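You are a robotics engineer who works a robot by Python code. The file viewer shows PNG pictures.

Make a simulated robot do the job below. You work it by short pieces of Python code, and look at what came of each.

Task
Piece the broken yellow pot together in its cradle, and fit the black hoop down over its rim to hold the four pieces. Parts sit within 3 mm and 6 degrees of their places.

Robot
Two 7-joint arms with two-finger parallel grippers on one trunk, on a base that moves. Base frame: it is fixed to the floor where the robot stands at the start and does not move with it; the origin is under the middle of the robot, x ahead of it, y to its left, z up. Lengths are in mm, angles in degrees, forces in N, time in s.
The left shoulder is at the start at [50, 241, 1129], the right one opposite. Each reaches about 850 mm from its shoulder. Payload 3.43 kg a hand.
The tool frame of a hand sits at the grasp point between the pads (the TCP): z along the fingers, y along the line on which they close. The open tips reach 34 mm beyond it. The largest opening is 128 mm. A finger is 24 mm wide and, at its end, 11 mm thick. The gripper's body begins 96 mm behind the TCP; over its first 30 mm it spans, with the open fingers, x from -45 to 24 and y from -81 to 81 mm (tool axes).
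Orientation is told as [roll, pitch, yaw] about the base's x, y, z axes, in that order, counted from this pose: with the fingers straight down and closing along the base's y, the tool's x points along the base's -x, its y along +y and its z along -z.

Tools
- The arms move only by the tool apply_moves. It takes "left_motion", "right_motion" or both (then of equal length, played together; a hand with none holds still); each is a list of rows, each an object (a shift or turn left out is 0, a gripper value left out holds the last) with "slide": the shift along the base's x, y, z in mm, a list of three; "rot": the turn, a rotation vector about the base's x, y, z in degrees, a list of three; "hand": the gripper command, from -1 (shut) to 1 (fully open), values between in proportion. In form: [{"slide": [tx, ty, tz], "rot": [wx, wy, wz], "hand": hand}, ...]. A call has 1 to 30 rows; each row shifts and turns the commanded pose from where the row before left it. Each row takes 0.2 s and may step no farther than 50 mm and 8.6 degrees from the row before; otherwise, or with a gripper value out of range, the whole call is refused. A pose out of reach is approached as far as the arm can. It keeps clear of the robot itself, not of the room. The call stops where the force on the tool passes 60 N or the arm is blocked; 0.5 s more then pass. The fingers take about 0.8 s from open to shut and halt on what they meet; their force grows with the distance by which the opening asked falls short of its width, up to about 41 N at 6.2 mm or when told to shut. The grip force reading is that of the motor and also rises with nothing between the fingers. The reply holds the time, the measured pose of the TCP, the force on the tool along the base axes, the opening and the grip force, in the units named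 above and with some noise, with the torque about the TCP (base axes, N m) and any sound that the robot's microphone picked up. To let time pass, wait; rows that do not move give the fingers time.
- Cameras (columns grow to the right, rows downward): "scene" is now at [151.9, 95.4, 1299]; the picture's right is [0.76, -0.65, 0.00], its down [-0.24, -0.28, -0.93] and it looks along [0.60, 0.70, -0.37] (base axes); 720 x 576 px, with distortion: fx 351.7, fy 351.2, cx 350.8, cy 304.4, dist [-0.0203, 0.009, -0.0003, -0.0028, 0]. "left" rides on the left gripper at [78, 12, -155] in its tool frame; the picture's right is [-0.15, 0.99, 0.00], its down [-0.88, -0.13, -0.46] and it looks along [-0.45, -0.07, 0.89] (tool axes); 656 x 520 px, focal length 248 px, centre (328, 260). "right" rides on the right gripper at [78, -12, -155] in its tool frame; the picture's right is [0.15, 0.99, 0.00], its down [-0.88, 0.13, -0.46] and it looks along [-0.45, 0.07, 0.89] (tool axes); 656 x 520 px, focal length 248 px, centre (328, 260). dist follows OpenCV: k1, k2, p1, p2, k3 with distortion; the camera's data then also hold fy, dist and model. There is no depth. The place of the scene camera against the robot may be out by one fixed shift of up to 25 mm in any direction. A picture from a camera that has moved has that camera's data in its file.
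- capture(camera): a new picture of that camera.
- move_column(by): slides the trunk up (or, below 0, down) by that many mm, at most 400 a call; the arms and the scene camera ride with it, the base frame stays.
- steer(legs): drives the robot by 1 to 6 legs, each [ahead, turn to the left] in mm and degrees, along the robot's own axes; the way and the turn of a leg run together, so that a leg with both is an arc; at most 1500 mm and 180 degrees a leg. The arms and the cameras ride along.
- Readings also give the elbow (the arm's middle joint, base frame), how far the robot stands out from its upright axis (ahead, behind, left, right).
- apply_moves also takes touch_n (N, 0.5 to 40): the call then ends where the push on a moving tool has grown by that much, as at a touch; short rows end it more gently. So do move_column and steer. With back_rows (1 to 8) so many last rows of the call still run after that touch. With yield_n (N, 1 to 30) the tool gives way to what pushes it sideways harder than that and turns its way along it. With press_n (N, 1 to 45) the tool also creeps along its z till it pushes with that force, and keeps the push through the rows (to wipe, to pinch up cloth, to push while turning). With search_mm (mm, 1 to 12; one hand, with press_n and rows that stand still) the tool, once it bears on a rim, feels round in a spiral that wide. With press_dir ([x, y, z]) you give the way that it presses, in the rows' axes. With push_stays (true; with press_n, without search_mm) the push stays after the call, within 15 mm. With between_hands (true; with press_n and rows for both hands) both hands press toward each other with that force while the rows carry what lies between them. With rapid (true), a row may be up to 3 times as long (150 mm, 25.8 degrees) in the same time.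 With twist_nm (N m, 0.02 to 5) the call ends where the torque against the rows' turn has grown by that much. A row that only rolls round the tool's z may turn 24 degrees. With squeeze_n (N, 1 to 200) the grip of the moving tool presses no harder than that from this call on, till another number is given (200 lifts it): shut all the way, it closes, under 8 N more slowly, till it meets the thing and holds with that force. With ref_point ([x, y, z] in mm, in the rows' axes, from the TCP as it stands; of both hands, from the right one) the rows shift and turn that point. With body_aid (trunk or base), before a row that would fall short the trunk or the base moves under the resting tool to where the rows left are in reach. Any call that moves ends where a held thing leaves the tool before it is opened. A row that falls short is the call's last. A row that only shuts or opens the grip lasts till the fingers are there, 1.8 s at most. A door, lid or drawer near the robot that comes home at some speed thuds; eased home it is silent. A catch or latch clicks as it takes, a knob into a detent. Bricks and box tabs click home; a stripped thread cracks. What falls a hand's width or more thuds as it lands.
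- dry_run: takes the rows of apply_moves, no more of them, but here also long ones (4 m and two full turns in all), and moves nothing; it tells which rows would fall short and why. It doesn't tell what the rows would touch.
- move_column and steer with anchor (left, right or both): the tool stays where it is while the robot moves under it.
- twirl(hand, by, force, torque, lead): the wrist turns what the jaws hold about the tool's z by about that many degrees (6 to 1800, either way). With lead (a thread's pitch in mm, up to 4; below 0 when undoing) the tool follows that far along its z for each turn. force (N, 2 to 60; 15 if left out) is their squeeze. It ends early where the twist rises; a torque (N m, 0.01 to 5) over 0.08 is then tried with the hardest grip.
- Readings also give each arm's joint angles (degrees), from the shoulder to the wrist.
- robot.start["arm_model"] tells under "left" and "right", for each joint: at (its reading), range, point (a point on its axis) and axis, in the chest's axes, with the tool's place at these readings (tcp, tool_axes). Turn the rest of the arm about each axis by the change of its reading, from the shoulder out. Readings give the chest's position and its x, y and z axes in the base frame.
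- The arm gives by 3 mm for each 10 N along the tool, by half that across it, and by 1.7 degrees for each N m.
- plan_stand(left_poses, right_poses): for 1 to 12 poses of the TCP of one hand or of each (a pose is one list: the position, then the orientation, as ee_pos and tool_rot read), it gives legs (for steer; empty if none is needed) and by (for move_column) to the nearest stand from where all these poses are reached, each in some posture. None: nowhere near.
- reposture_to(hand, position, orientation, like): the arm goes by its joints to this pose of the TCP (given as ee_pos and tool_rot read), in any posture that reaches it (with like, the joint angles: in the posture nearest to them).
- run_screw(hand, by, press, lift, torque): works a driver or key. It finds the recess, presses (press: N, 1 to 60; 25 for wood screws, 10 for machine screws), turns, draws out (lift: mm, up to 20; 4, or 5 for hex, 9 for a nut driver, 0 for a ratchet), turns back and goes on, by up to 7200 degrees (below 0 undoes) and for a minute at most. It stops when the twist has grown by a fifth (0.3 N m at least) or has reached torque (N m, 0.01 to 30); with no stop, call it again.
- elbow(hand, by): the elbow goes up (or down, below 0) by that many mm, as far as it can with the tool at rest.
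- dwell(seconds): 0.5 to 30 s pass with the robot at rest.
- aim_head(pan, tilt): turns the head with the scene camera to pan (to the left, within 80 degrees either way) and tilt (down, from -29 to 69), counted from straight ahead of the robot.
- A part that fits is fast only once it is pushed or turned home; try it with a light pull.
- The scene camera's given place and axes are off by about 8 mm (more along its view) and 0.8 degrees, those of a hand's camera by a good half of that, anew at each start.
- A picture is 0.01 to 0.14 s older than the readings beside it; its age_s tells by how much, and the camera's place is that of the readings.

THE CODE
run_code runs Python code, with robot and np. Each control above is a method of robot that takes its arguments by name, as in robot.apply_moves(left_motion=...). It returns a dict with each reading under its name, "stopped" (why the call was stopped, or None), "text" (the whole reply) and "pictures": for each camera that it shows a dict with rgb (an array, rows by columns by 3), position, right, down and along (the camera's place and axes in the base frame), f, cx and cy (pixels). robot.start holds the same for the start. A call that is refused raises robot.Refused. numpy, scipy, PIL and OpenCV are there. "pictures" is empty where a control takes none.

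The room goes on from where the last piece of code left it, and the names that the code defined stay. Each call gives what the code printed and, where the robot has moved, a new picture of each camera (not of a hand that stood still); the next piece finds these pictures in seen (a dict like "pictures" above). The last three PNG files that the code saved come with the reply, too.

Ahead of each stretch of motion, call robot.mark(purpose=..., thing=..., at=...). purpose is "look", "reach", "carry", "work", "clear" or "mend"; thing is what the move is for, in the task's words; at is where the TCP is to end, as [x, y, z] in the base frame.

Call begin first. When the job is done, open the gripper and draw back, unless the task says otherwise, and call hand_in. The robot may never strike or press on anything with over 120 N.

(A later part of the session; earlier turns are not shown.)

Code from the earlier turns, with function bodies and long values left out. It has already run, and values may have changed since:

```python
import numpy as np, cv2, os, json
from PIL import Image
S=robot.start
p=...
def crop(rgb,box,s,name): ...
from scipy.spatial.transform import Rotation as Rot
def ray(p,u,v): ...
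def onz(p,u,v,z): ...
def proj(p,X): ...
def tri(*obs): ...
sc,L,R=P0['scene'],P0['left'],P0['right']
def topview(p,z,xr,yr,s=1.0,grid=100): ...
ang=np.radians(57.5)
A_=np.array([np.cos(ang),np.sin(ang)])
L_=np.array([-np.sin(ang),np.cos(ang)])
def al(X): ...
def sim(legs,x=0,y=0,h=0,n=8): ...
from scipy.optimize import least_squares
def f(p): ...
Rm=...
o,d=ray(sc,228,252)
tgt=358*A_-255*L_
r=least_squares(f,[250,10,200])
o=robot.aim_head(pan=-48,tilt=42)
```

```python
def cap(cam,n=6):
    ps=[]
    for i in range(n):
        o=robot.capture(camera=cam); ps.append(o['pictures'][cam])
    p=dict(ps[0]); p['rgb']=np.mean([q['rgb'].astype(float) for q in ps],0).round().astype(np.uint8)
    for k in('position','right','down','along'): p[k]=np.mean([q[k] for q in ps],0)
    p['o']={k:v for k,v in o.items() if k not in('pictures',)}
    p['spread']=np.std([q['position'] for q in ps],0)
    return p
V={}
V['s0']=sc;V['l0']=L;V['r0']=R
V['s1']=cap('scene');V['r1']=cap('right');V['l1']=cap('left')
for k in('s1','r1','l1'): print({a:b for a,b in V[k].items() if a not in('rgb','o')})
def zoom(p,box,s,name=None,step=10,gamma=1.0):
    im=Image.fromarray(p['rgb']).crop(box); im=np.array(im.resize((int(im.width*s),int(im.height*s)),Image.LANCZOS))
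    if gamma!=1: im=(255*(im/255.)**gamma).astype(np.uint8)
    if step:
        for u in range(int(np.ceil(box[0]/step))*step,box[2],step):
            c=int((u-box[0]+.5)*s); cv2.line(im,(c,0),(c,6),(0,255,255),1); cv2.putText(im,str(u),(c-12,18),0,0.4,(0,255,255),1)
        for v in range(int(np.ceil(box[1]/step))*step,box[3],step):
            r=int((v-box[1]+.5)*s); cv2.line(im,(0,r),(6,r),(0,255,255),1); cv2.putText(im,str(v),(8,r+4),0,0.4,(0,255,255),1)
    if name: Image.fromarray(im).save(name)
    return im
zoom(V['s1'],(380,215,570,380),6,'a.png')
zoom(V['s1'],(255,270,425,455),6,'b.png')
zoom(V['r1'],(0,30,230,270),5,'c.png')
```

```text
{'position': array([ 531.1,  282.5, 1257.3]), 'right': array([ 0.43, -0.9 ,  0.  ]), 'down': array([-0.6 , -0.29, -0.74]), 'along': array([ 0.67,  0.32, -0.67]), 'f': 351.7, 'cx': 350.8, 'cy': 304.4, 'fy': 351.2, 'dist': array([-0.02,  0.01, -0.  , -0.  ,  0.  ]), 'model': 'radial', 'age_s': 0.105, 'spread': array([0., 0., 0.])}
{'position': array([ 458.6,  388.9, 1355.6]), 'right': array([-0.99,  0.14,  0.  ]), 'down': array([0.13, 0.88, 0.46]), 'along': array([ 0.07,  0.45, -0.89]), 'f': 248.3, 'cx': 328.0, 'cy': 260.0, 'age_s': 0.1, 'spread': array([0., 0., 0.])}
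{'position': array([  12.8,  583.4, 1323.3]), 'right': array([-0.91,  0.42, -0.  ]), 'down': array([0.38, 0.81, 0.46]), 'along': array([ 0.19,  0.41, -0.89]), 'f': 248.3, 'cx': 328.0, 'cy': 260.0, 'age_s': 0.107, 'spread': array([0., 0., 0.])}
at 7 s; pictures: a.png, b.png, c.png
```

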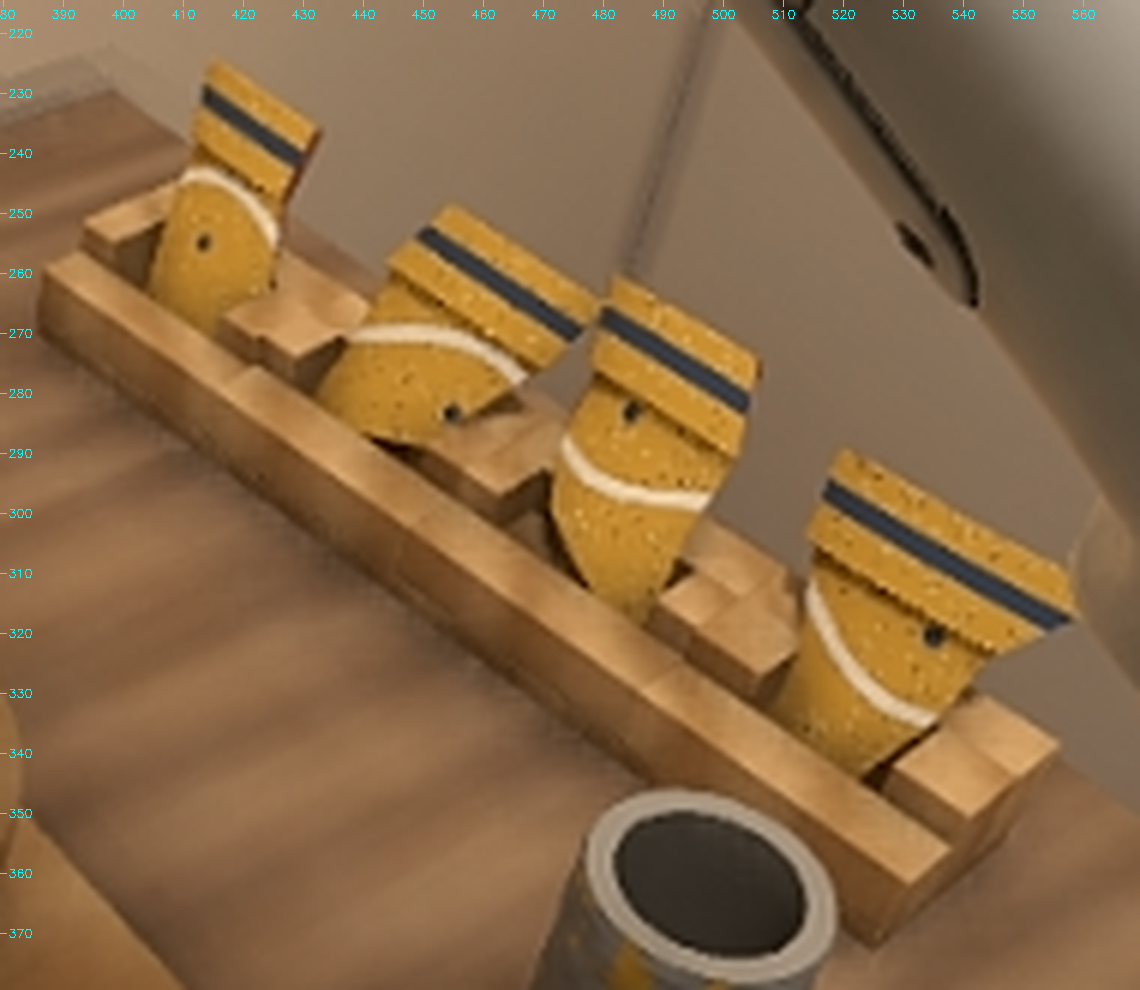

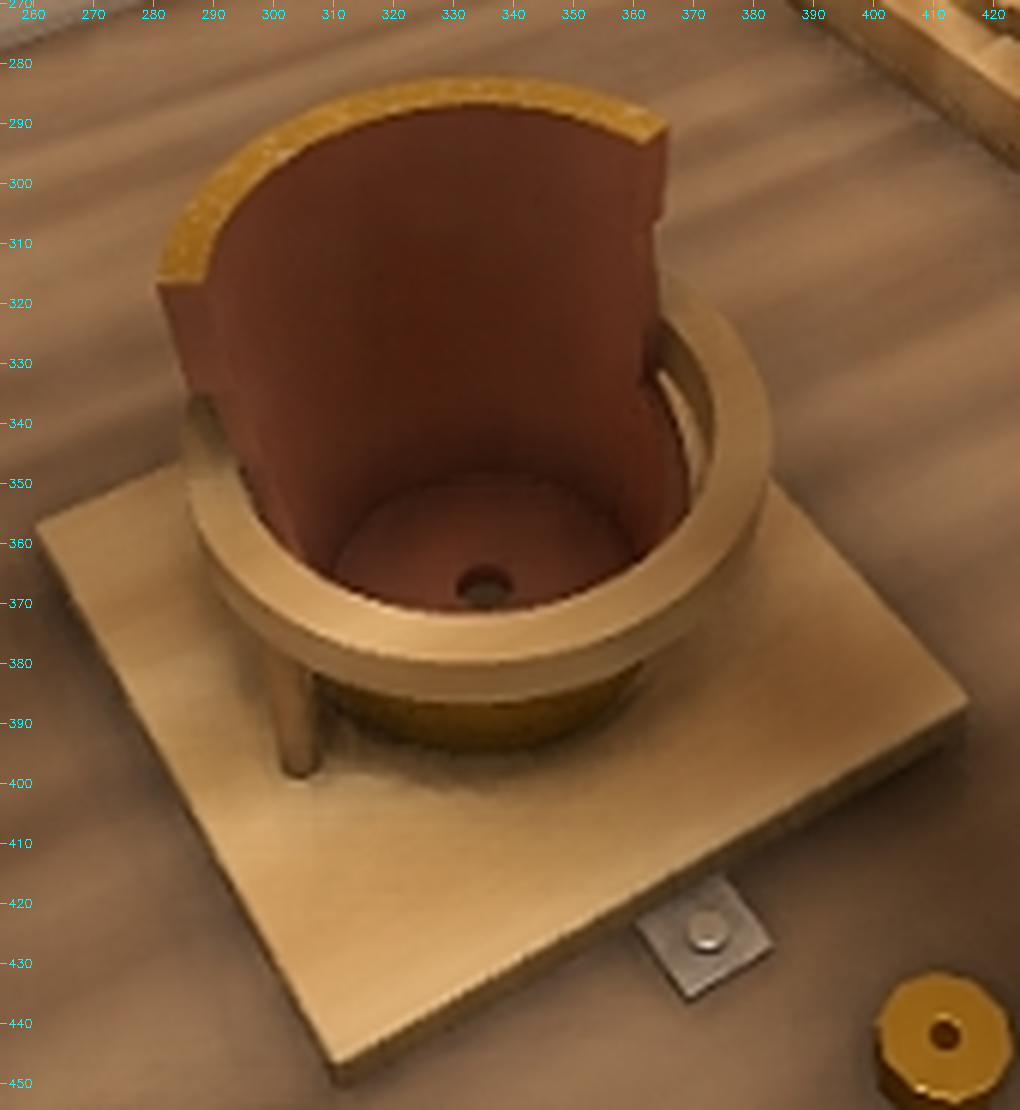

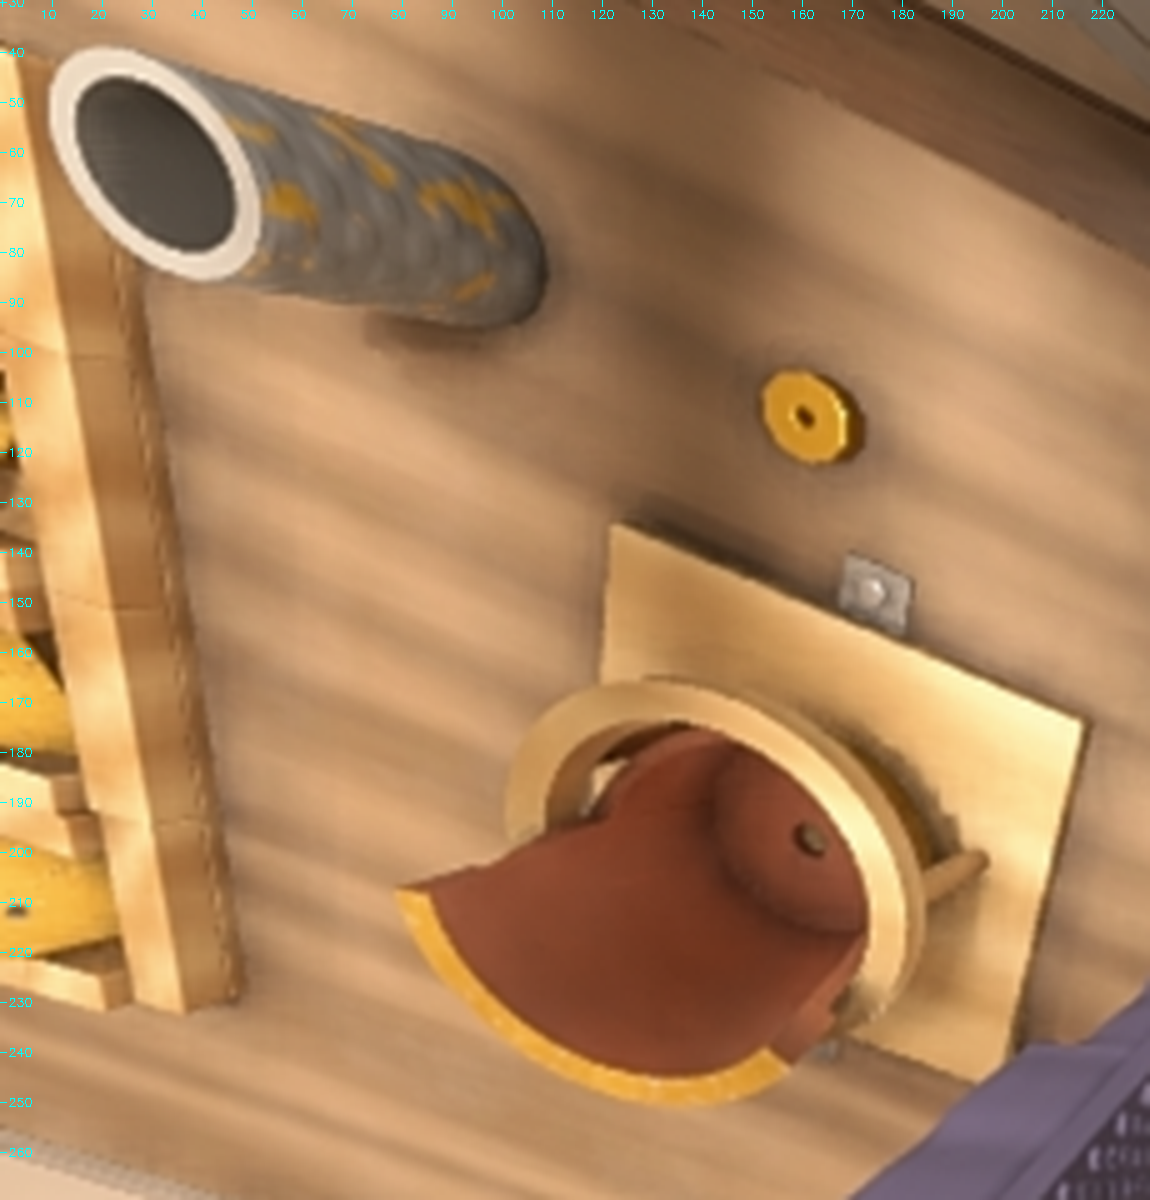

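```python
s1,r1=V['s1'],V['r1']
F={'rimLo':[('s1',280.7,316.7),('r1',157.8,242.5)],'rimLi':[('s1',288.3,316.3),('r1',152.8,238.8)],
'rimRo':[('s1',365.7,290.3),('r1',79.2,207.4)],'rimRi':[('s1',362,293.5),('r1',84.5,208.2)],
'bFL':[('s1',310.5,446.3),('r1',216.3,173.6)],'bFR':[('s1',415.7,386.3),('r1',122,134.3)],
'brass':[('s1',411.8,442),('r1',160.5,112.5)],'screw':[('s1',372,424.7),('r1',174.5,147.3)],
'drain':[('s1',335.2,367),('r1',161.3,197.3)],'dotD':[('s1',413.3,254.8),('r1',3,211.7)],
'grey':[('s1',497.7,361.8),('r1',30.5,62.3)],'rackfar':[('s1',386.7,259),('r1',37,232)]}
for k,ob in F.items():
    X,e=tri(*[(V[v],u,w) for v,u,w in ob]); print(k,X,al(X),e)
# s0/s1 for pieces
G={'dotD':[('s1',413.3,254.8),('s0',535.2,330)],'dotC':[('s1',454.7,283.3),('s0',564,349.3)],'dotB':[('s1',484.7,283),('s0',585.8,349)],'dotA':[('s1',535,320.3),('s0',621.6,374.3)],
'At1':[('s1',520,289.5),('s0',612,353.5)],'At2':[('s1',558.5,316.5),('s0',643.5,371)],'Dt1':[('s1',414.5,224.5),('s0',539.3,310)],'Dt2':[('s1',432.3,236),('s0',551.3,317.7)]}
for k,ob in G.items():
    X,e=tri(*[(V[v],u,w) for v,u,w in ob]); print(k,X,al(X),e)
AM=S['arm_model']
def fk(hand,q):
    m=AM[hand]; T=np.eye(4); pts=[]
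    for i in range(7):
        ax=np.array(m['axis'][i]);ax/=np.linalg.norm(ax);p=np.array(m['point'][i])
        pts.append(T[:3,:3]@p+T[:3,3])
        Rm=Rot.from_rotvec(ax*np.radians(q[i]-m['at'][i])).as_matrix()
        Ti=np.eye(4);Ti[:3,:3]=Rm;Ti[:3,3]=p-Rm@p;T=T@Ti
    return T[:3,:3]@np.array(m['tcp'])+T[:3,3], T[:3,:3]@np.array(m['tool_axes']).T, np.array(pts)
R0=np.diag([-1.,1,-1])
def rpy2R(r): return Rot.from_euler('xyz',r,degrees=True).as_matrix()@R0
def R2rpy(Rm): return Rot.from_matrix(Rm@R0.T).as_euler('xyz',degrees=True)
o=V['l1']['o']; C=np.array(o['chest axes']).T; c0=np.array(o['chest position'])
p,Rm,pts=fk('right',o['right_joint angles']); print(c0+C@p,R2rpy(C@Rm),o['right_ee_pos'],o['right_tool_rot'])
print(al(c0+C@pts[1]),(c0+C@pts[1]))
```

```text
rimLo [819.8 531.9 902.9] [ 889.08 -405.62] [0.3, 0.3]
rimLi [826.6 523.4 901.6] [ 885.56 -415.92] [0.0, 0.0]
rimRo [929.2 444.6 903.4] [ 874.23 -544.8 ] [1.1, 1.1]
rimRi [922.  447.7 901.5] [ 872.98 -537.06] [1.3, 1.3]
bFL [717.3 433.7 777.2] [ 751.18 -371.94] [1.4, 1.4]
bFR [880.3 330.7 778.3] [ 751.89 -564.75] [1.4, 1.4]
brass [781.6 306.2 785.1] [ 678.2  -494.67] [0.0, 0.0]
screw [788.7 369.4 772. ] [ 735.32 -466.7 ] [0.5, 0.5]
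drain [854.1 464.4 784.7] [ 850.58 -470.82] [0.6, 0.6]
dotD [1204.3  441.5  806.3] [1019.43 -778.48] [2.6, 2.6]
grey [889.4 230.8 883.7] [ 672.53 -626.1 ] [1.6, 1.6]
rackfar [1192.5  501.1  783.2] [1063.35 -736.5 ] [1.5, 1.5]
dotD [1085.3  414.6  883.3] [ 932.8  -692.57] [0.4, 0.4]
dotC [1038.4  323.8  879.1] [ 831.02 -701.8 ] [0.1, 0.1]
dotB [1026.6  277.2  903.9] [ 785.38 -716.89] [0.4, 0.4]
dotA [979.4 194.  896.1] [ 689.85 -721.78] [0.1, 0.1]
At1 [1012.3  225.4  919.5] [ 734.01 -732.66] [0.1, 0.1]
At2 [984.3 165.4 914. ] [ 668.36 -741.28] [3.4, 3.4]
Dt1 [1116.4  426.8  929.4] [ 959.8  -712.24] [0.6, 0.6]
Dt2 [1096.6  386.6  925.6] [ 915.26 -717.14] [0.5, 0.5]
Traceback (most recent call last):
  File "code8", line 28, in <module>
    o=V['l1']['o']; C=np.array(o['chest axes']).T; c0=np.array(o['chest position'])
                               ~^^^^^^^^^^^^^^
KeyError: 'chest axes'
at 7 s; pictures: none, as the robot has not moved
```

```python
print(V['l1']['o'].keys())
def sheet(items,name,cols=2):
    ims=[zoom(V[v],box,s,step=st) for v,box,s,st in items]
    for im,it in zip(ims,items): cv2.putText(im,it[0],(40,45),0,0.8,(0,255,0),2)
    rows=[]
    for i in range(0,len(ims),cols):
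        r=ims[i:i+cols];h=max(x.shape[0] for x in r)
        rows.append(np.hstack([np.pad(x,((0,h-x.shape[0]),(0,4),(0,0))) for x in r]))
    w=max(x.shape[1] for x in rows)
    Image.fromarray(np.vstack([np.pad(x,((0,4),(0,w-x.shape[1]),(0,0))) for x in rows])).save(name)
sheet([('l0',(325,100,475,270),4,10),('r1',(315,185,445,305),5,10),('l1',(85,185,230,275),4.5,10),('r0',(505,190,656,310),4,10)],'a.png')
sheet([('s0',(200,340,350,465),4.5,10),('s0',(415,310,600,430),4,10),('l0',(265,225,390,345),5,10),('r1',(230,105,340,220),5,10)],'b.png')
sheet([('s0',(235,250,345,335),6,10),('s0',(600,490,680,555),6,10),('s1',(0,330,60,400),6,10),('s1',(180,490,290,576),6,10)],'c.png')
```

```text
dict_keys(['stopped', 'text', 'taken'])
at 7 s; pictures: a.png, b.png, c.png
```

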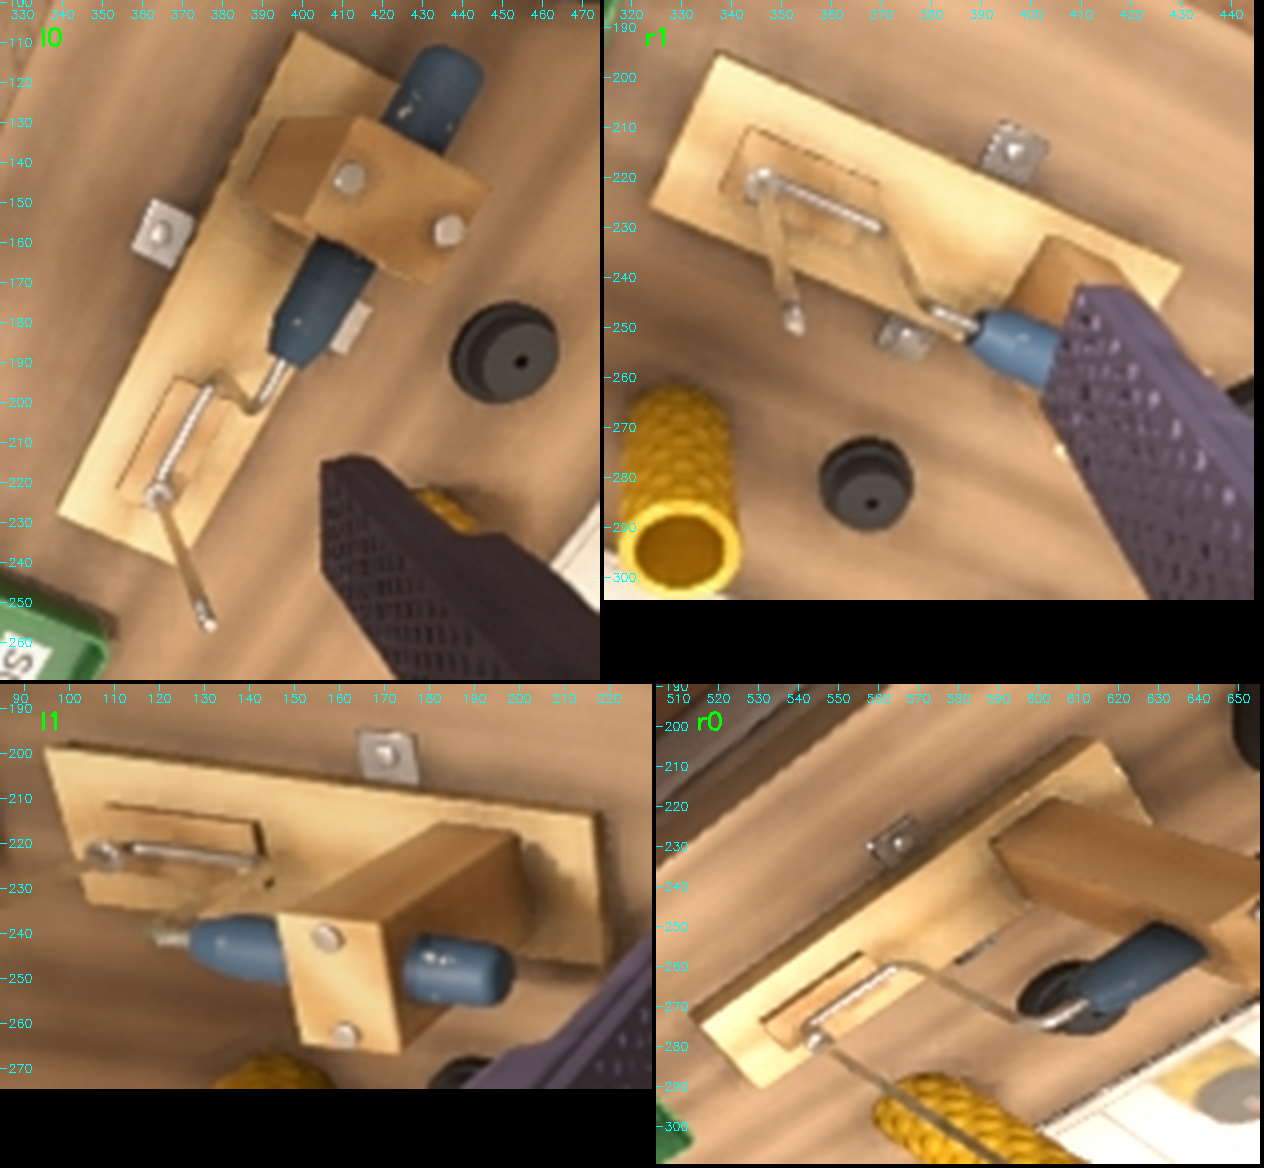

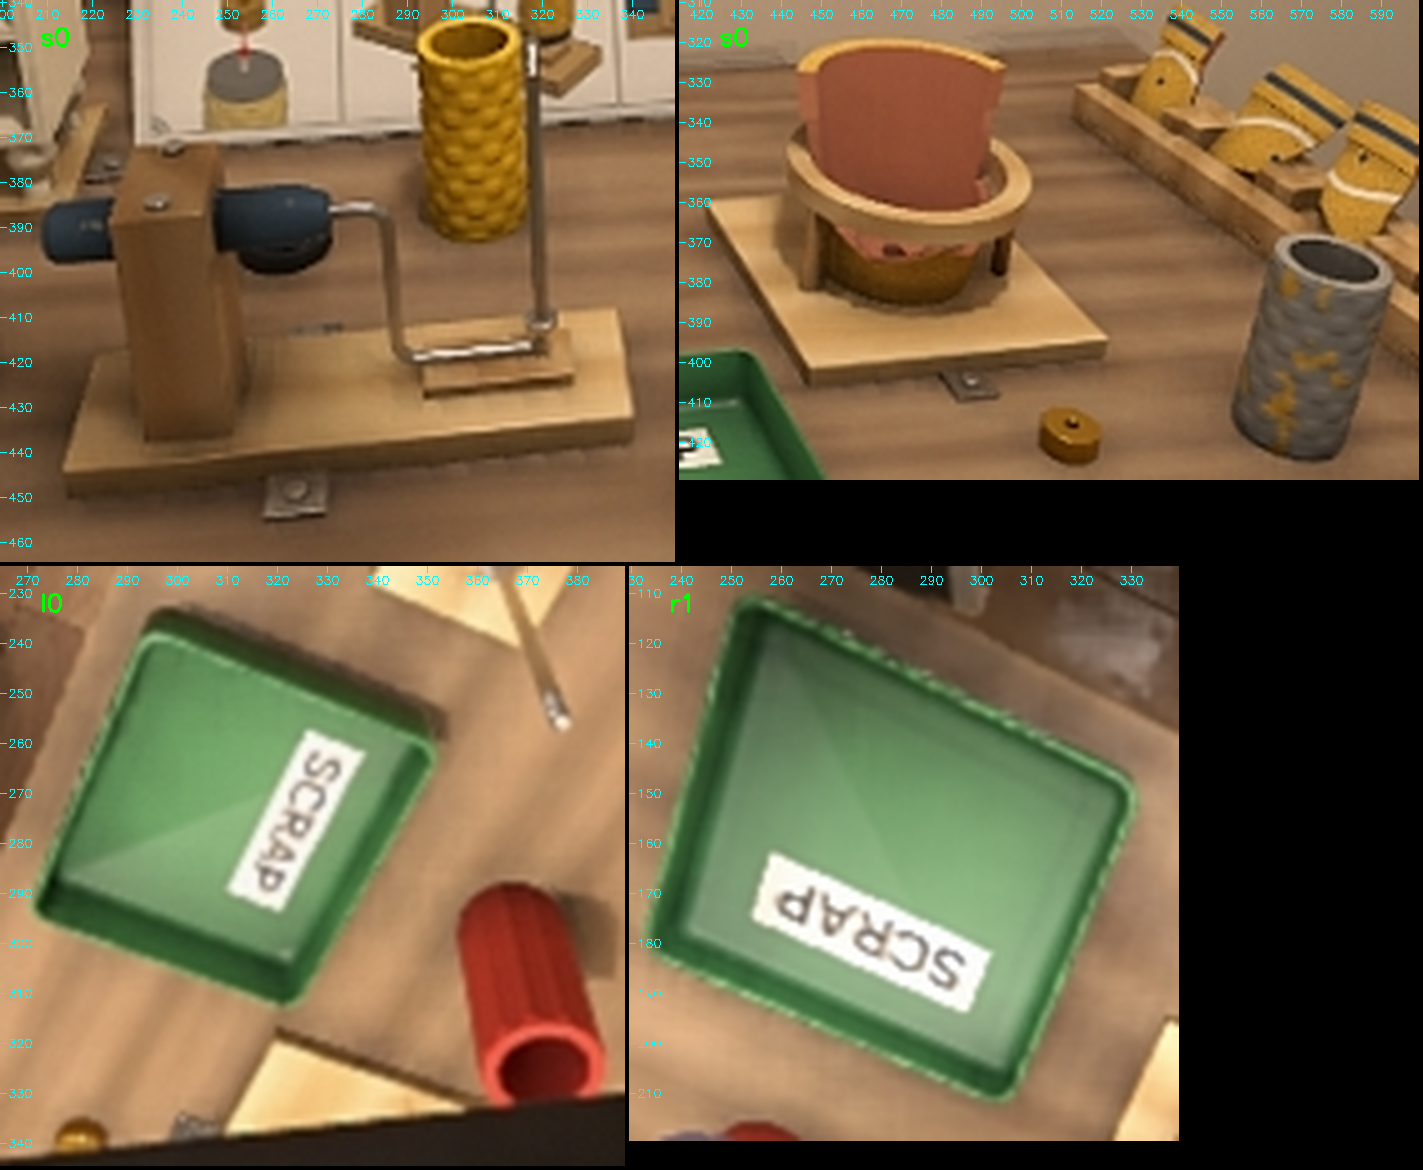

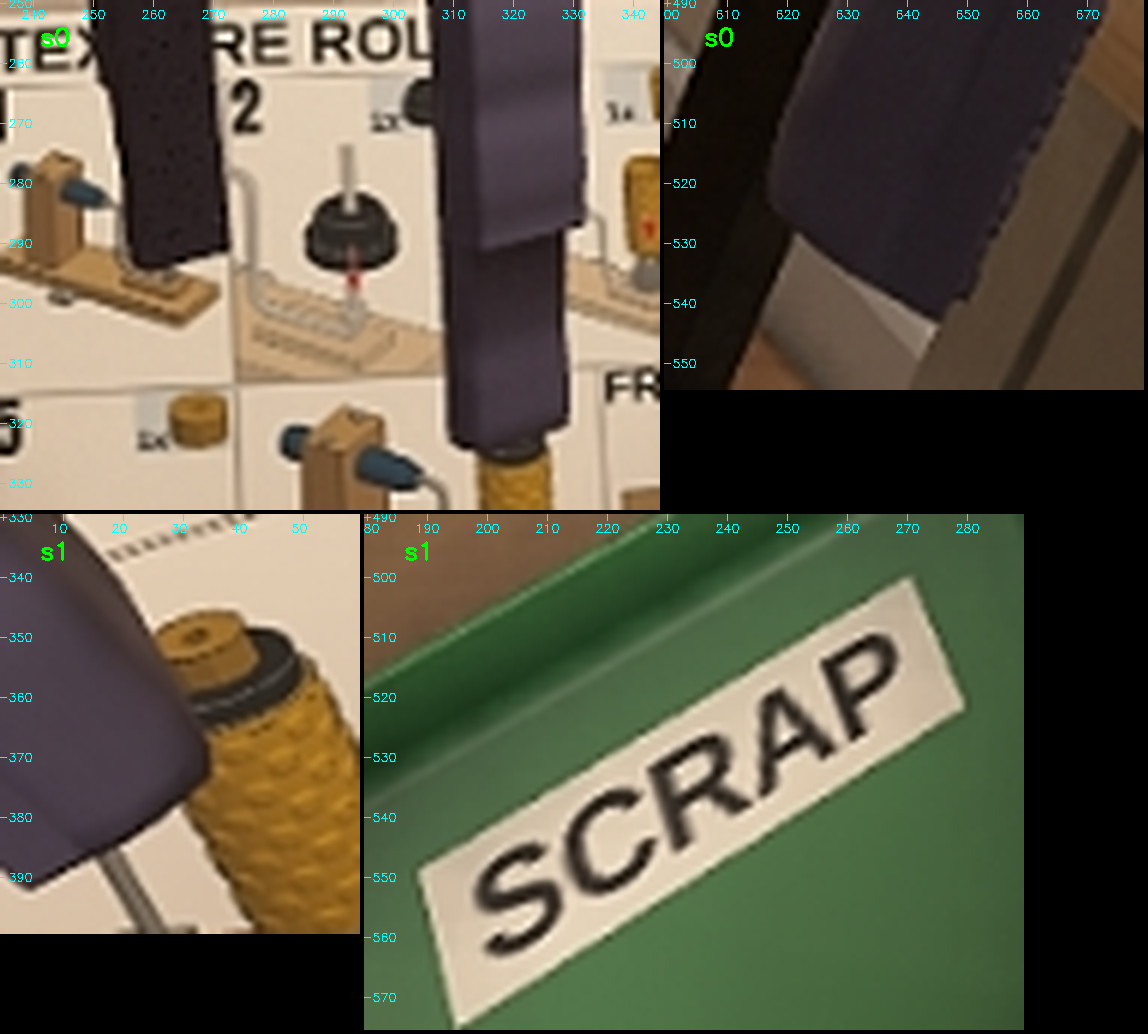

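```python
def px(box,s,off=(0,0)): return lambda X,Y:(box[0]+(X-off[0])/s-.5,box[1]+(Y-off[1])/s-.5)
OBS={}
def add(view,fn,**kw):
    for k,(X,Y) in kw.items(): OBS.setdefault(k,{})[view]=fn(X,Y) if fn else (X,Y)
for k,ob in list(F.items())+list(G.items()):
    if k in('At2','rackfar'): continue
    for v,u,w in ob: OBS.setdefault(k,{})[v]=(u,w)
add('l0',px((325,100),4),rFR=(58,512),rFL=(298,31),rBR=(174,567),rscrew=(161,232),cs1=(349,178),cs2=(449,230),caph=(521,361))
add('r1',px((315,185),5,(604,0)),rFR=(720,54),rFL=(1182,268),rBR=(650,205),rscrew=(1015,151),caph=(871,503))
add('l1',px((85,185),4.5,(0,684)),rFR=(45,748),rFL=(591,816),rBR=(87,903),rscrew=(386,756),cs1=(326,938),cs2=(344,1034))
add('r0',px((505,190),4,(656,684)),rFR=(699,1024),rBR=(762,1088),rscrew=(897,843))
add('s0',px((200,340),4.5),rFR=(633,414),rFL=(62,472),rBR=(617,309),rscrew=(295,489),cs1=(156,203),cs2=(174,148))
add('s1',px((180,490),6,(364,514)),lTL=(417,870),lTR=(911,575),lBR=(966,707),lBL=(457,1028))
add('l0',px((265,225),5,(0,566)),lTL=(365,752),lBL=(307,729),lTR=(281,912),lBR=(227,890),bFL=(278,1041))
add('r1',px((230,105),5,(629,566)),lTL=(969,1012),lBL=(993,953),lTR=(752,914),lBR=(771,852))
add('s0',px((415,310),4,(679,0)),bFL=(808,369),bFR=(1107,341),bBL=(707,202),screw=(971,381),brass=(1072,423),rimLo=(798,70),rimRo=(1004,66),rimRi=(992,71),grey=(1333,261))
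add('s1',None,bBL=(260.3,357))
HEAD={'s0':0.0,'s1':73.4}
CAL={'s':np.zeros(9),'l':np.zeros(6),'r':np.zeros(6)}
def fix(v,cal=None,dv=None):
    p=V[v] if isinstance(v,str) else v[1]; nm=v if isinstance(v,str) else v[0]
    c=(cal or CAL)[nm[0]]
    M=np.stack([p['right'],p['down'],p['along']],1); U,_,Wt=np.linalg.svd(M); M=U@Wt
    pos=np.array(p['position'])+M@c[:3]
    M=M@Rot.from_rotvec(np.radians(c[3:6])).as_matrix()
    if nm[0]=='s': pos=pos+Rot.from_euler('z',HEAD.get(nm,73.4),degrees=True).apply(c[6:9])
    if dv is not None:
        pos=pos+dv[:3]; M=Rot.from_rotvec(np.radians(dv[3:])).as_matrix()@M
    q=dict(p); q.update(position=pos,right=M[:,0],down=M[:,1],along=M[:,2]); return q
EXTRA=[('s0',np.array([359.6,490.3+64,1168.5-34]),(264.5,293),2.0),('s0',np.array([359.6,490.3-75,1168.5-34]),(321.5,322.5),2.0)]
PT={};DV={}
def BA(verbose=True,sp=0.4,sr=0.06):
    global CAL,PT,DV
    names=[k for k in OBS if len(OBS[k])>=2]
    views=sorted({v for k in names for v in OBS[k]}|{e[0] for e in EXTRA})
    X0=[tri(*[(fix(v),*uv) for v,uv in OBS[k].items()])[0] for k in names]
    x0=np.r_[CAL['s'],CAL['l'],CAL['r'],np.zeros(6*len(views)),np.ravel(X0)]
    pri=np.r_[5,5,8,.6,.6,.6,12,12,12,[3.5]*3,[.35]*3,[3.5]*3,[.35]*3,np.concatenate([[sp]*3+[sr]*3 if v[1:]!='0' else [1.0]*3+[0.1]*3 for v in views])]
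    n0=len(pri)
    byv={v:([i for i,k in enumerate(names) if v in OBS[k]],np.array([OBS[k][v] for k in names if v in OBS[k]]).reshape(-1,2)) for v in views}
    def un(x): return {'s':x[:9],'l':x[9:15],'r':x[15:21]},{v:x[21+6*i:27+6*i] for i,v in enumerate(views)},x[n0:].reshape(-1,3)
    def res(x):
        cal,dv,X=un(x); r=[x[:n0]/pri]; cams={v:fix(v,cal,dv[v]) for v in views}
        for v in views:
            idx,uv=byv[v]
            if idx: r.append(((proj(cams[v],X[idx])-uv)/0.4).ravel())
        for v,Xw,uv,sg in EXTRA: r.append((proj(cams[v],Xw)[0]-uv)/sg)
        return np.concatenate(r)
    s=least_squares(res,x0,loss='soft_l1',f_scale=2.0)
    CAL,DV,X=un(s.x); PT=dict(zip(names,X))
    cov=np.linalg.inv(s.jac.T@s.jac); sd=np.sqrt(np.diag(cov))
    print('cost',s.cost,len(s.fun)-len(x0)); 
    for k,sl in(('s',slice(0,9)),('l',slice(9,15)),('r',slice(15,21))): print(k,CAL[k],'+-',sd[sl])
    for i,k in enumerate(names):
        e={v:round(float(np.linalg.norm(proj(cam(v),PT[k])[0]-uv)),1) for v,uv in OBS[k].items()}
        if verbose or max(e.values())>1.0: print(k,PT[k].round(1),al(PT[k]).round(1),sd[n0+3*i:n0+3*i+3].round(1),e)
    for v,Xw,uv,sg in EXTRA: print(v,proj(cam(v),Xw)[0]-uv)
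def cam(v): return fix(v,None,DV.get(v))
BA()
```

```text
cost 33.478022094539824 87
s [ -9.97  -0.22 -12.08   0.04  -0.26   0.13   2.51   6.29   8.3 ] +- [2.18 4.45 3.63 0.23 0.28 0.17 1.76 3.2  5.55]
l [ 2.18 -0.32  3.01 -0.   -0.07  0.08] +- [2.32 2.13 1.85 0.22 0.2  0.21]
r [-0.52 -3.17 -1.07 -0.08  0.46  0.35] +- [2.47 2.26 2.01 0.22 0.18 0.21]
rimLo [759.6 506.9 971.4] [ 835.6 -368.3] [5.5 3.1 3.6] {'s1': 0.3, 'r1': 0.3, 's0': 0.1}
rimLi [765.2 499.6 970.4] [ 832.5 -377. ] [5.8 3.2 4.1] {'s1': 0.2, 'r1': 0.2}
rimRo [852.4 432.8 970.9] [ 823.1 -486.4] [6.6 2.9 3.7] {'s1': 0.2, 'r1': 0.1, 's0': 0.2}
rimRi [846.7 435.6 969. ] [ 822.3 -480. ] [6.6 2.9 3.7] {'s1': 0.2, 'r1': 0.2, 's0': 0.6}
bFL [675.8 425.9 855.8] [ 722.4 -341.1] [4.7 2.4 4.3] {'s1': 0.5, 'r1': 0.6, 'l0': 0.2, 's0': 0.3}
bFR [817.9 336.3 853.9] [ 723.1 -509.1] [6.2 2.8 4.5] {'s1': 0.3, 'r1': 0.4, 's0': 0.0}
brass [733.5 315.  858.2] [ 659.7 -449.4] [5.3 2.5 4.2] {'s1': 0.1, 'r1': 0.1, 's0': 0.2}
screw [738.8 370.1 848.6] [ 709.1 -424.2] [5.3 2.6 4.4] {'s1': 0.3, 'r1': 0.3, 's0': 0.2}
drain [790.4 450.6 867.3] [ 804.8 -424.5] [6.5 3.  5.8] {'s1': 0.1, 'r1': 0.1}
dotD [1083.5  429.8  888.5] [ 944.7 -682.9] [10.5  3.8  5.4] {'s1': 0.3, 'r1': 0.1, 's0': 0.2}
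grey [829.3 248.6 942.1] [ 655.2 -565.9] [6.2 2.9 3.5] {'s1': 0.3, 'r1': 0.3, 's0': 0.1}
dotC [1035.   336.8  884.4] [ 840.2 -691.9] [9.4 3.6 5. ] {'s1': 0.1, 's0': 0.1}
dotB [1021.7  288.8  910.6] [ 792.5 -706.5] [9.  3.6 4.5] {'s1': 0.2, 's0': 0.2}
dotA [970.6 204.  904.4] [ 693.6 -709. ] [8.  3.7 4.1] {'s1': 0.1, 's0': 0.1}
At1 [1005.7  235.9  927.1] [ 739.4 -721.5] [8.6 3.7 4.1] {'s1': 0.1, 's0': 0.1}
Dt1 [1123.9  445.1  931.4] [ 979.2 -708.8] [12.5  4.6  5.7] {'s1': 0.3, 's0': 0.5}
Dt2 [1100.7  402.6  928.8] [ 931. -712.] [11.5  4.1  5.3] {'s1': 0.2, 's0': 0.3}
rFR [451.4 499.8 858.3] [ 664.1 -112.2] [2.6 2.1 4. ] {'l0': 0.3, 'r1': 0.3, 'l1': 0.2, 'r0': 0.3, 's0': 0.6}
rFL [264.9 619.8 858.2] [665.1 109.6] [1.5 2.5 3.9] {'l0': 0.2, 'r1': 0.1, 'l1': 0.3, 's0': 0.1}
rBR [487.8 556.4 860. ] [ 731.4 -112.4] [3.  2.5 4. ] {'l0': 1.3, 'r1': 0.2, 'l1': 0.5, 'r0': 0.5, 's0': 0.5}
rscrew [332.8 561.5 848.3] [652.4  21. ] [1.8 2.2 4. ] {'l0': 0.4, 'r1': 0.6, 'l1': 0.2, 'r0': 0.3, 's0': 0.6}
cs1 [312.7 607.8 967.5] [680.6  62.8] [1.7 2.4 3. ] {'l0': 0.1, 'l1': 0.1, 's0': 0.3}
cs2 [333.3 639.8 967.6] [718.7  62.6] [1.8 2.7 3. ] {'l0': 0.5, 'l1': 0.4, 's0': 0.3}
caph [407.7 714.6 866.6] [821.7  40.1] [2.5 3.8 5. ] {'l0': 0.0, 'r1': 0.0}
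lTL [530.8 486.8 847.1] [ 695.8 -186.1] [3.4 2.3 4.4] {'s1': 0.1, 'l0': 0.2, 'r1': 0.1}
lTR [606.2 437.5 848.4] [ 694.7 -276.2] [4.1 2.3 4.6] {'s1': 0.2, 'l0': 0.4, 'r1': 0.1}
lBR [592.3 416.  847.2] [ 669.1 -276. ] [3.9 2.1 4.6] {'s1': 0.2, 'l0': 0.2, 'r1': 0.5}
lBL [517.  464.8 846.6] [ 669.8 -186.3] [3.2 2.1 4.4] {'s1': 0.1, 'l0': 0.4, 'r1': 0.5}
bBL [765.6 566.6 856.9] [ 889.2 -341.3] [5.8 3.8 4.9] {'s0': 0.2, 's1': 0.1}
s0 [0.88 0.33]
s0 [-0.83  0.71]
at 7 s; pictures: none, as the robot has not moved
```

```python
import re
from scipy.spatial.transform import Slerp
from scipy.interpolate import PchipInterpolator
ST={}
def upd(o):
    for k,v in o.items():
        if k not in('pictures','text'): ST[k]=v
    return o
ST.update({'right_ee_pos':[469.5,467.8,1199.7],'right_tool_rot':[0,0.1,73.5],'left_ee_pos':[45.9,652.7,1167.9],'left_tool_rot':[0,-0.1,73.4],'right_joint angles':[121.8,2.7,-66.1,83.4,-57.9,115.1,-85.1],'left_joint angles':[-1.7,124.8,16.9,83.0,124.3,-106.1,3.9],'chest position':[411.9,168.4,1129.1],'chest axes':[[0.2864,0.9581,0],[-0.9581,0.2864,0],[0,0,1]],'right_width':128,'left_width':128})
def W(a,l,z): return np.r_[a*A_+l*L_,z]
A3=np.r_[A_,0];L3=np.r_[L_,0];Z3=np.array([0,0,1.])
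def pose(h): return np.array(ST[h+'_ee_pos'],float),rpy2R(ST[h+'_tool_rot'])
def RV(ax,deg): return Rot.from_rotvec(np.array(ax,float)/np.linalg.norm(ax)*np.radians(deg)).as_matrix()
def Ryaw(y): return rpy2R([0,0,y])
def rows_to(h,wps,vmax=40,wmax=7.5,hand=None,start=None,ease=True):
    p0,Ra=start or pose(h)
    Ps=np.array([p0]+[w[0] for w in wps]); Rs=Rot.from_matrix([Ra]+[w[1] for w in wps])
    seg=[max(np.linalg.norm(Ps[i+1]-Ps[i])/vmax,np.degrees((Rs[i+1]*Rs[i].inv()).magnitude())/wmax,1e-3) for i in range(len(wps))]
    T=np.r_[0,np.cumsum(seg)]
    sp=PchipInterpolator(T,Ps) ; sl=Slerp(T,Rs)
    n=max(1,int(np.ceil(T[-1]))+(1 if ease and T[-1]>1.5 else 0))
    while True:
        w=np.ones(n)
        if ease and n>=3: w[0]=w[-1]=0.5
        t=np.minimum(np.r_[0,np.cumsum(w)]/w.sum()*T[-1],T[-1])
        P=sp(t);Q=sl(t)
        d=np.diff(P,axis=0); r=np.array([(Q[i+1]*Q[i].inv()).as_rotvec(degrees=True) for i in range(n)])
        if np.linalg.norm(d,axis=1).max()<=49 and np.linalg.norm(r,axis=1).max()<=8.5: break
        n+=1
    rows=[{'slide':[float(x) for x in d[i]],'rot':[float(x) for x in r[i]]} for i in range(n)]
    if hand is not None:
        if np.isscalar(hand): rows[0]['hand']=float(hand)
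        else:
            for i in range(n): rows[i]['hand']=float(hand[0]+(hand[1]-hand[0])*(i+1)/n)
    return rows
def dry(h,wps,**k):
    rows=rows_to(h,wps,**k); print(len(rows),'rows')
    if len(rows)>30: rows=rows_to(h,wps,**{**k,'vmax':48,'wmax':8.4})
    o=robot.dry_run(**{h+'_motion':rows}); print(o['text']); return o
def ik(h,p,Rm,q0=None,dz=0,wq=0.02):
    C=np.array(ST['chest axes']).T; c0=np.array(ST['chest position'])+[0,0,dz]
    q0=np.array(q0 if q0 is not None else ST[h+'_joint angles'],float); rg=np.array(AM[h]['range'])
    def f(q):
        pp,RR,_=fk(h,q); return np.r_[c0+C@pp-p,4*Rot.from_matrix(C@RR@Rm.T).as_rotvec(degrees=True),wq*(q-q0)]
    s=least_squares(f,np.clip(q0,rg[:,0]+1,rg[:,1]-1),bounds=(rg[:,0],rg[:,1]))
    return s.x.round(0),round(float(np.linalg.norm(s.fun[:6])),1),(c0+C@fk(h,s.x)[2][3]).round()
print(fk('right',ST['right_joint angles'])[0], al(np.array(ST['chest position'])+np.array(ST['chest axes']).T@[50,-241,0]))
Rg=RV(A3,30)@Ryaw(57.5); print(Rg[:,2],Rg[:,2]@L3)
for dz in(0,90):
  for a in (700,790,865,955):
    print(dz,a,ik('right',W(a,-715,930),Rg,[80,20,-60,60,-50,100,-60],dz),ik('right',W(a,-750,990),Rg,[80,20,-60,60,-50,100,-60],dz))
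  for az in (147,203,260,316):
    n=np.array([np.cos(np.radians(az)),np.sin(np.radians(az)),0]); t=np.cross(Z3,n)
    Rp=RV(t,10)@Ryaw(az-90)
    print(dz,az,ik('right',np.array([790,451,980])+62*n,Rp,[90,10,-60,80,-50,100,-60],dz),ik('right',np.array([790,451,1070])+62*n,Rp,[90,10,-60,80,-50,100,-60],dz))
o=dry('right',[(W(760,-290,1040),Ryaw(60)),(W(820,-560,1040),Ryaw(57.5)),(W(955,-750,990),Rg),(W(955,-715,930),Rg)])
```

```text
[303.39  30.27  71.68] [ 477.29 -475.08]
[-0.42  0.27 -0.87] 0.5
0 700 (array([ 130.,  126., -102.,  103.,  -76.,  115., -172.]), 14.1, array([ 874.,  -47., 1021.])) (array([ 112.,  120.,  -86.,   96.,  -68.,  115., -172.]), 25.5, array([ 888.,  -55., 1078.]))
0 790 (array([ 154.,  115., -124.,   89.,  -83.,  115., -172.]), 13.4, array([ 922.,   25., 1021.])) (array([ 133.,  106., -104.,   82.,  -75.,  115., -172.]), 24.6, array([ 934.,   15., 1078.]))
0 865 (array([ 170.,  105., -147.,   77.,  -81.,  106., -172.]), 26.5, array([ 948.,   65., 1057.])) (array([ 170.,   99., -141.,   72.,  -79.,  112., -172.]), 37.0, array([ 955.,   67., 1089.]))
0 955 (array([  43.,   71.,  -15.,   61.,  -90.,  105., -172.]), 48.5, array([ 962.,  145., 1066.])) (array([  58.,   75.,  -24.,   56.,  -90.,  110., -172.]), 61.1, array([ 966.,  145., 1096.]))
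0 147 (array([ 90.,  45., -74., 113., -85., 115., -95.]), 0.0, array([ 920.,  313., 1134.])) (array([111.,  43., -84., 105., -71., 115., -98.]), 0.0, array([ 910.,  305., 1217.]))
0 203 (array([  85.,   54.,  -65.,  133.,  -86.,  113., -142.]), 0.0, array([ 943.,  268., 1121.])) (array([ 107.,   52.,  -72.,  125.,  -70.,  115., -144.]), 0.0, array([ 936.,  266., 1197.]))
0 260 (array([  90.,   53.,  -65.,  144.,  -81.,  115., -172.]), 95.4, array([ 942.,  272., 1136.])) (array([ 103.,   56.,  -57.,  144.,  -65.,  115., -172.]), 95.8, array([ 946.,  250., 1181.]))
0 316 (array([ 84.,  84., -67., 124., -77.,  96.,  69.]), 0.0, array([ 965.,  108., 1132.])) (array([ 97.,  77., -63., 116., -68., 110.,  73.]), 0.0, array([ 967.,  142., 1149.]))
90 700 (array([ 140.,  133., -117.,  105.,  -90.,  112., -172.]), 39.0, array([ 852.,  -36., 1062.])) (array([ 132.,  127., -106.,  100.,  -82.,  115., -172.]), 41.0, array([ 872.,  -43., 1101.]))
90 790 (array([ 152.,  121., -132.,   91.,  -90.,  105., -172.]), 36.3, array([ 903.,   14., 1084.])) (array([ 155.,  117., -125.,   87.,  -89.,  115., -172.]), 40.2, array([ 916.,   25., 1100.]))
90 865 (array([ 164.,  114., -147.,   82.,  -89.,   98., -172.]), 45.0, array([ 929.,   50., 1104.])) (array([ 170.,  108., -146.,   76.,  -87.,  106., -172.]), 49.8, array([ 943.,   63., 1131.]))
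90 955 (array([  28.,   70.,  -13.,   64.,  -90.,   93., -172.]), 61.5, array([ 955.,  130., 1131.])) (array([  34.,   73.,  -12.,   61.,  -90.,  100., -172.]), 70.0, array([ 960.,  128., 1154.]))
90 147 (array([ 83.,  47., -83., 115., -94., 103., -96.]), 0.0, array([ 925.,  304., 1195.])) (array([ 90.,  45., -74., 113., -85., 115., -95.]), 0.0, array([ 920.,  313., 1224.]))
90 203 (array([  82.,   57.,  -83.,  136., -101.,  100., -142.]), 0.0, array([ 949.,  251., 1195.])) (array([  85.,   54.,  -65.,  133.,  -86.,  113., -142.]), 0.0, array([ 943.,  268., 1211.]))
90 260 (array([ 133.,   42., -147.,  144., -107.,   61., -172.]), 74.8, array([ 901.,  269., 1369.])) (array([  90.,   53.,  -65.,  144.,  -81.,  115., -172.]), 95.4, array([ 942.,  272., 1226.]))
90 316 (array([ 74.,  86., -75., 126., -87.,  81.,  67.]), 0.0, array([ 964.,   96., 1213.])) (array([ 84.,  84., -67., 124., -77.,  96.,  69.]), 0.0, array([ 965.,  108., 1222.]))
24 rows
right hand would fall short: row 19, 20, 21, 22 (row 19: joint 6, 7 at its end (1 is at the shoulder); short by 13.0 mm and 1.0 degrees; another posture of the arm reaches the last pose; with body_aid the robot looks for a place from which the rows are in reach)
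at 7 s; pictures: scene
```

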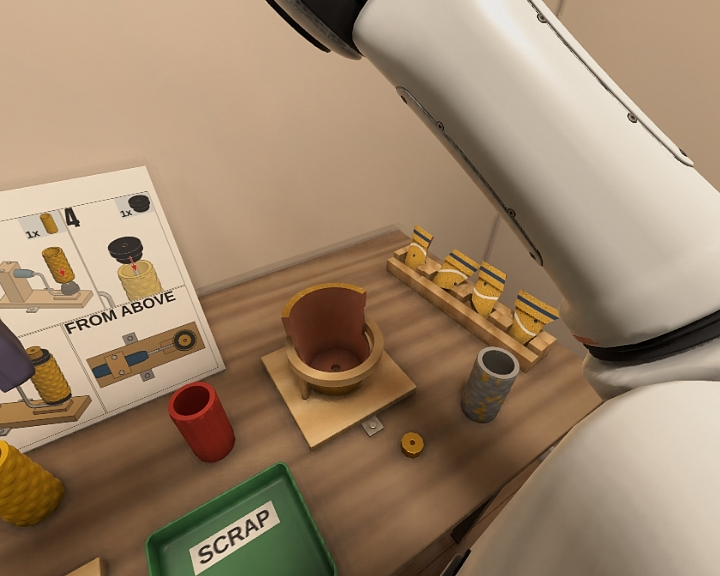

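```python
print('table back corner',al(onz(cam('s1'),398,229,843)),al(onz(cam('s1'),260,274,843)),al(onz(cam('s1'),583,350,843)),al(onz(cam('s0'),524,316.5,843)))
print('wall skirting',al(onz(cam('s0'),585,500,0)),al(onz(cam('s0'),300,535,0)),al(onz(cam('r0'),370,318,0)))
o_,d_=ray(cam('s1'),500,215); o2,d2=ray(cam('s0'),690,130)
M=np.array([d_[:2],-d2[:2]]).T; t=np.linalg.solve(M,o2[:2]-o_[:2]); print('corner',al(o_+t[0]*d_))
Rg=RV(A3,30)@Ryaw(57.5-180)
for dz in(0,60):
  for a in (700,790,865,955):
    print(dz,a,ik('right',W(a,-715,930),Rg,[100,60,-80,70,-70,100,0],dz),ik('right',W(a,-750,990),Rg,[100,60,-80,70,-70,100,0],dz))
  for az in (147,203,260,316):
    n=np.array([np.cos(np.radians(az)),np.sin(np.radians(az)),0]); t=np.cross(Z3,n)
    Rp=RV(t,10)@Ryaw(az+90)
    print(dz,az,ik('right',np.array([790,451,980])+62*n,Rp,[90,40,-60,100,-70,100,0],dz),ik('right',np.array([790,451,1070])+62*n,Rp,[90,40,-60,100,-70,100,0],dz))
o=dry('right',[(W(760,-290,1040),Ryaw(30)),(W(820,-560,1040),Ryaw(-50)),(W(955,-750,990),Rg),(W(955,-715,930),Rg)])
```

```text
table back corner [1101.46 -771.36] [1108.23 -422.91] [ 636.4  -788.17] [1127.31 -775.37]
wall skirting [ 1061.39 -1181.41] [1086.75    7.09] [1122.34 -849.27]
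corner [ 1083.82 -1140.3 ]
0 700 (array([ 99., 123., -92., 100., -64.,  98.,  -3.]), 0.0, array([ 873.,  -75., 1106.])) (array([101., 119., -82.,  91., -64., 112.,  -3.]), 0.0, array([ 887.,  -60., 1106.]))
0 790 (array([ 96., 107., -93.,  86., -62.,  95.,  -3.]), 0.0, array([ 927.,   -6., 1121.])) (array([ 99., 104., -83.,  76., -65., 109.,  -4.]), 0.0, array([ 935.,    9., 1123.]))
0 865 (array([ 91.,  92., -90.,  68., -61.,  95.,  -6.]), 0.0, array([ 957.,   67., 1129.])) (array([ 97.,  88., -83.,  57., -67., 109.,  -8.]), 0.0, array([ 962.,   85., 1135.]))
0 955 (array([ 87.,  69., -82.,  33., -66., 102., -17.]), 0.0, array([ 965.,  193., 1126.])) (array([100.,  59., -86.,   8., -76., 112., -29.]), 7.6, array([ 951.,  242., 1163.]))
0 147 (array([ 92.,  45., -77., 113., -84., 113.,  85.]), 0.0, array([ 921.,  311., 1142.])) (array([111.,  43., -84., 105., -71., 115.,  82.]), 0.0, array([ 910.,  305., 1217.]))
0 203 (array([ 89.,  55., -69., 133., -85., 111.,  38.]), 0.0, array([ 945.,  264., 1132.])) (array([107.,  52., -72., 125., -70., 115.,  36.]), 0.0, array([ 936.,  266., 1197.]))
0 260 (array([ 84.,  79., -62., 140., -82.,  99., -35.]), 0.0, array([ 968.,  137., 1130.])) (array([ 92.,  70., -51., 131., -69., 114., -32.]), 0.0, array([ 966.,  180., 1147.]))
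0 316 (array([  81.,   84.,  -63.,  124.,  -77.,   96., -111.]), 0.0, array([ 966.,  109., 1130.])) (array([  86.,   75.,  -49.,  116.,  -70.,  113., -106.]), 0.0, array([ 968.,  152., 1135.]))
60 700 (array([  96.,  123., -102.,   99.,  -65.,   88.,   -9.]), 0.0, array([ 874.,  -75., 1169.])) (array([ 99., 122., -92.,  92., -65., 102.,  -9.]), 0.0, array([ 879.,  -69., 1166.]))
60 790 (array([  92.,  106., -101.,   85.,  -60.,   85.,   -9.]), 0.0, array([ 929.,   -3., 1183.])) (array([ 96., 105., -93.,  77., -62.,  98.,  -9.]), 0.0, array([ 931.,    1., 1182.]))
60 865 (array([ 85.,  91., -96.,  67., -56.,  85., -12.]), 0.0, array([ 959.,   72., 1186.])) (array([ 91.,  90., -89.,  58., -61.,  99., -13.]), 0.0, array([ 960.,   78., 1189.]))
60 955 (array([ 78.,  67., -82.,  30., -62.,  96., -21.]), 0.0, array([ 963.,  198., 1163.])) (array([ 90.,  59., -83.,   8., -72., 107., -31.]), 5.1, array([ 953.,  243., 1192.]))
60 147 (array([ 83.,  46., -77., 115., -92., 109.,  84.]), 0.0, array([ 923.,  307., 1165.])) (array([ 97.,  44., -77., 111., -80., 115.,  84.]), 0.0, array([ 918.,  313., 1221.]))
60 203 (array([ 80.,  56., -73., 136., -96., 106.,  37.]), 0.0, array([ 947.,  255., 1161.])) (array([ 93.,  54., -68., 131., -80., 113.,  38.]), 0.0, array([ 943.,  268., 1209.]))
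60 260 (array([ 77.,  81., -70., 143., -94.,  90., -36.]), 0.0, array([ 967.,  123., 1181.])) (array([ 87.,  76., -58., 137., -77., 104., -34.]), 0.0, array([ 968.,  149., 1194.]))
60 316 (array([  76.,   86.,  -71.,  126.,  -84.,   86., -113.]), 0.0, array([ 964.,   97., 1186.])) (array([  83.,   82.,  -59.,  122.,  -74.,  101., -109.]), 0.0, array([ 967.,  119., 1192.]))
30 rows
right hand would fall short: row 27 (row 27: the arm is stretched; short by 14.0 mm and 7.0 degrees; another posture of the arm reaches the last pose; with body_aid the robot looks for a place from which the rows are in reach)
at 7 s; pictures: scene
```

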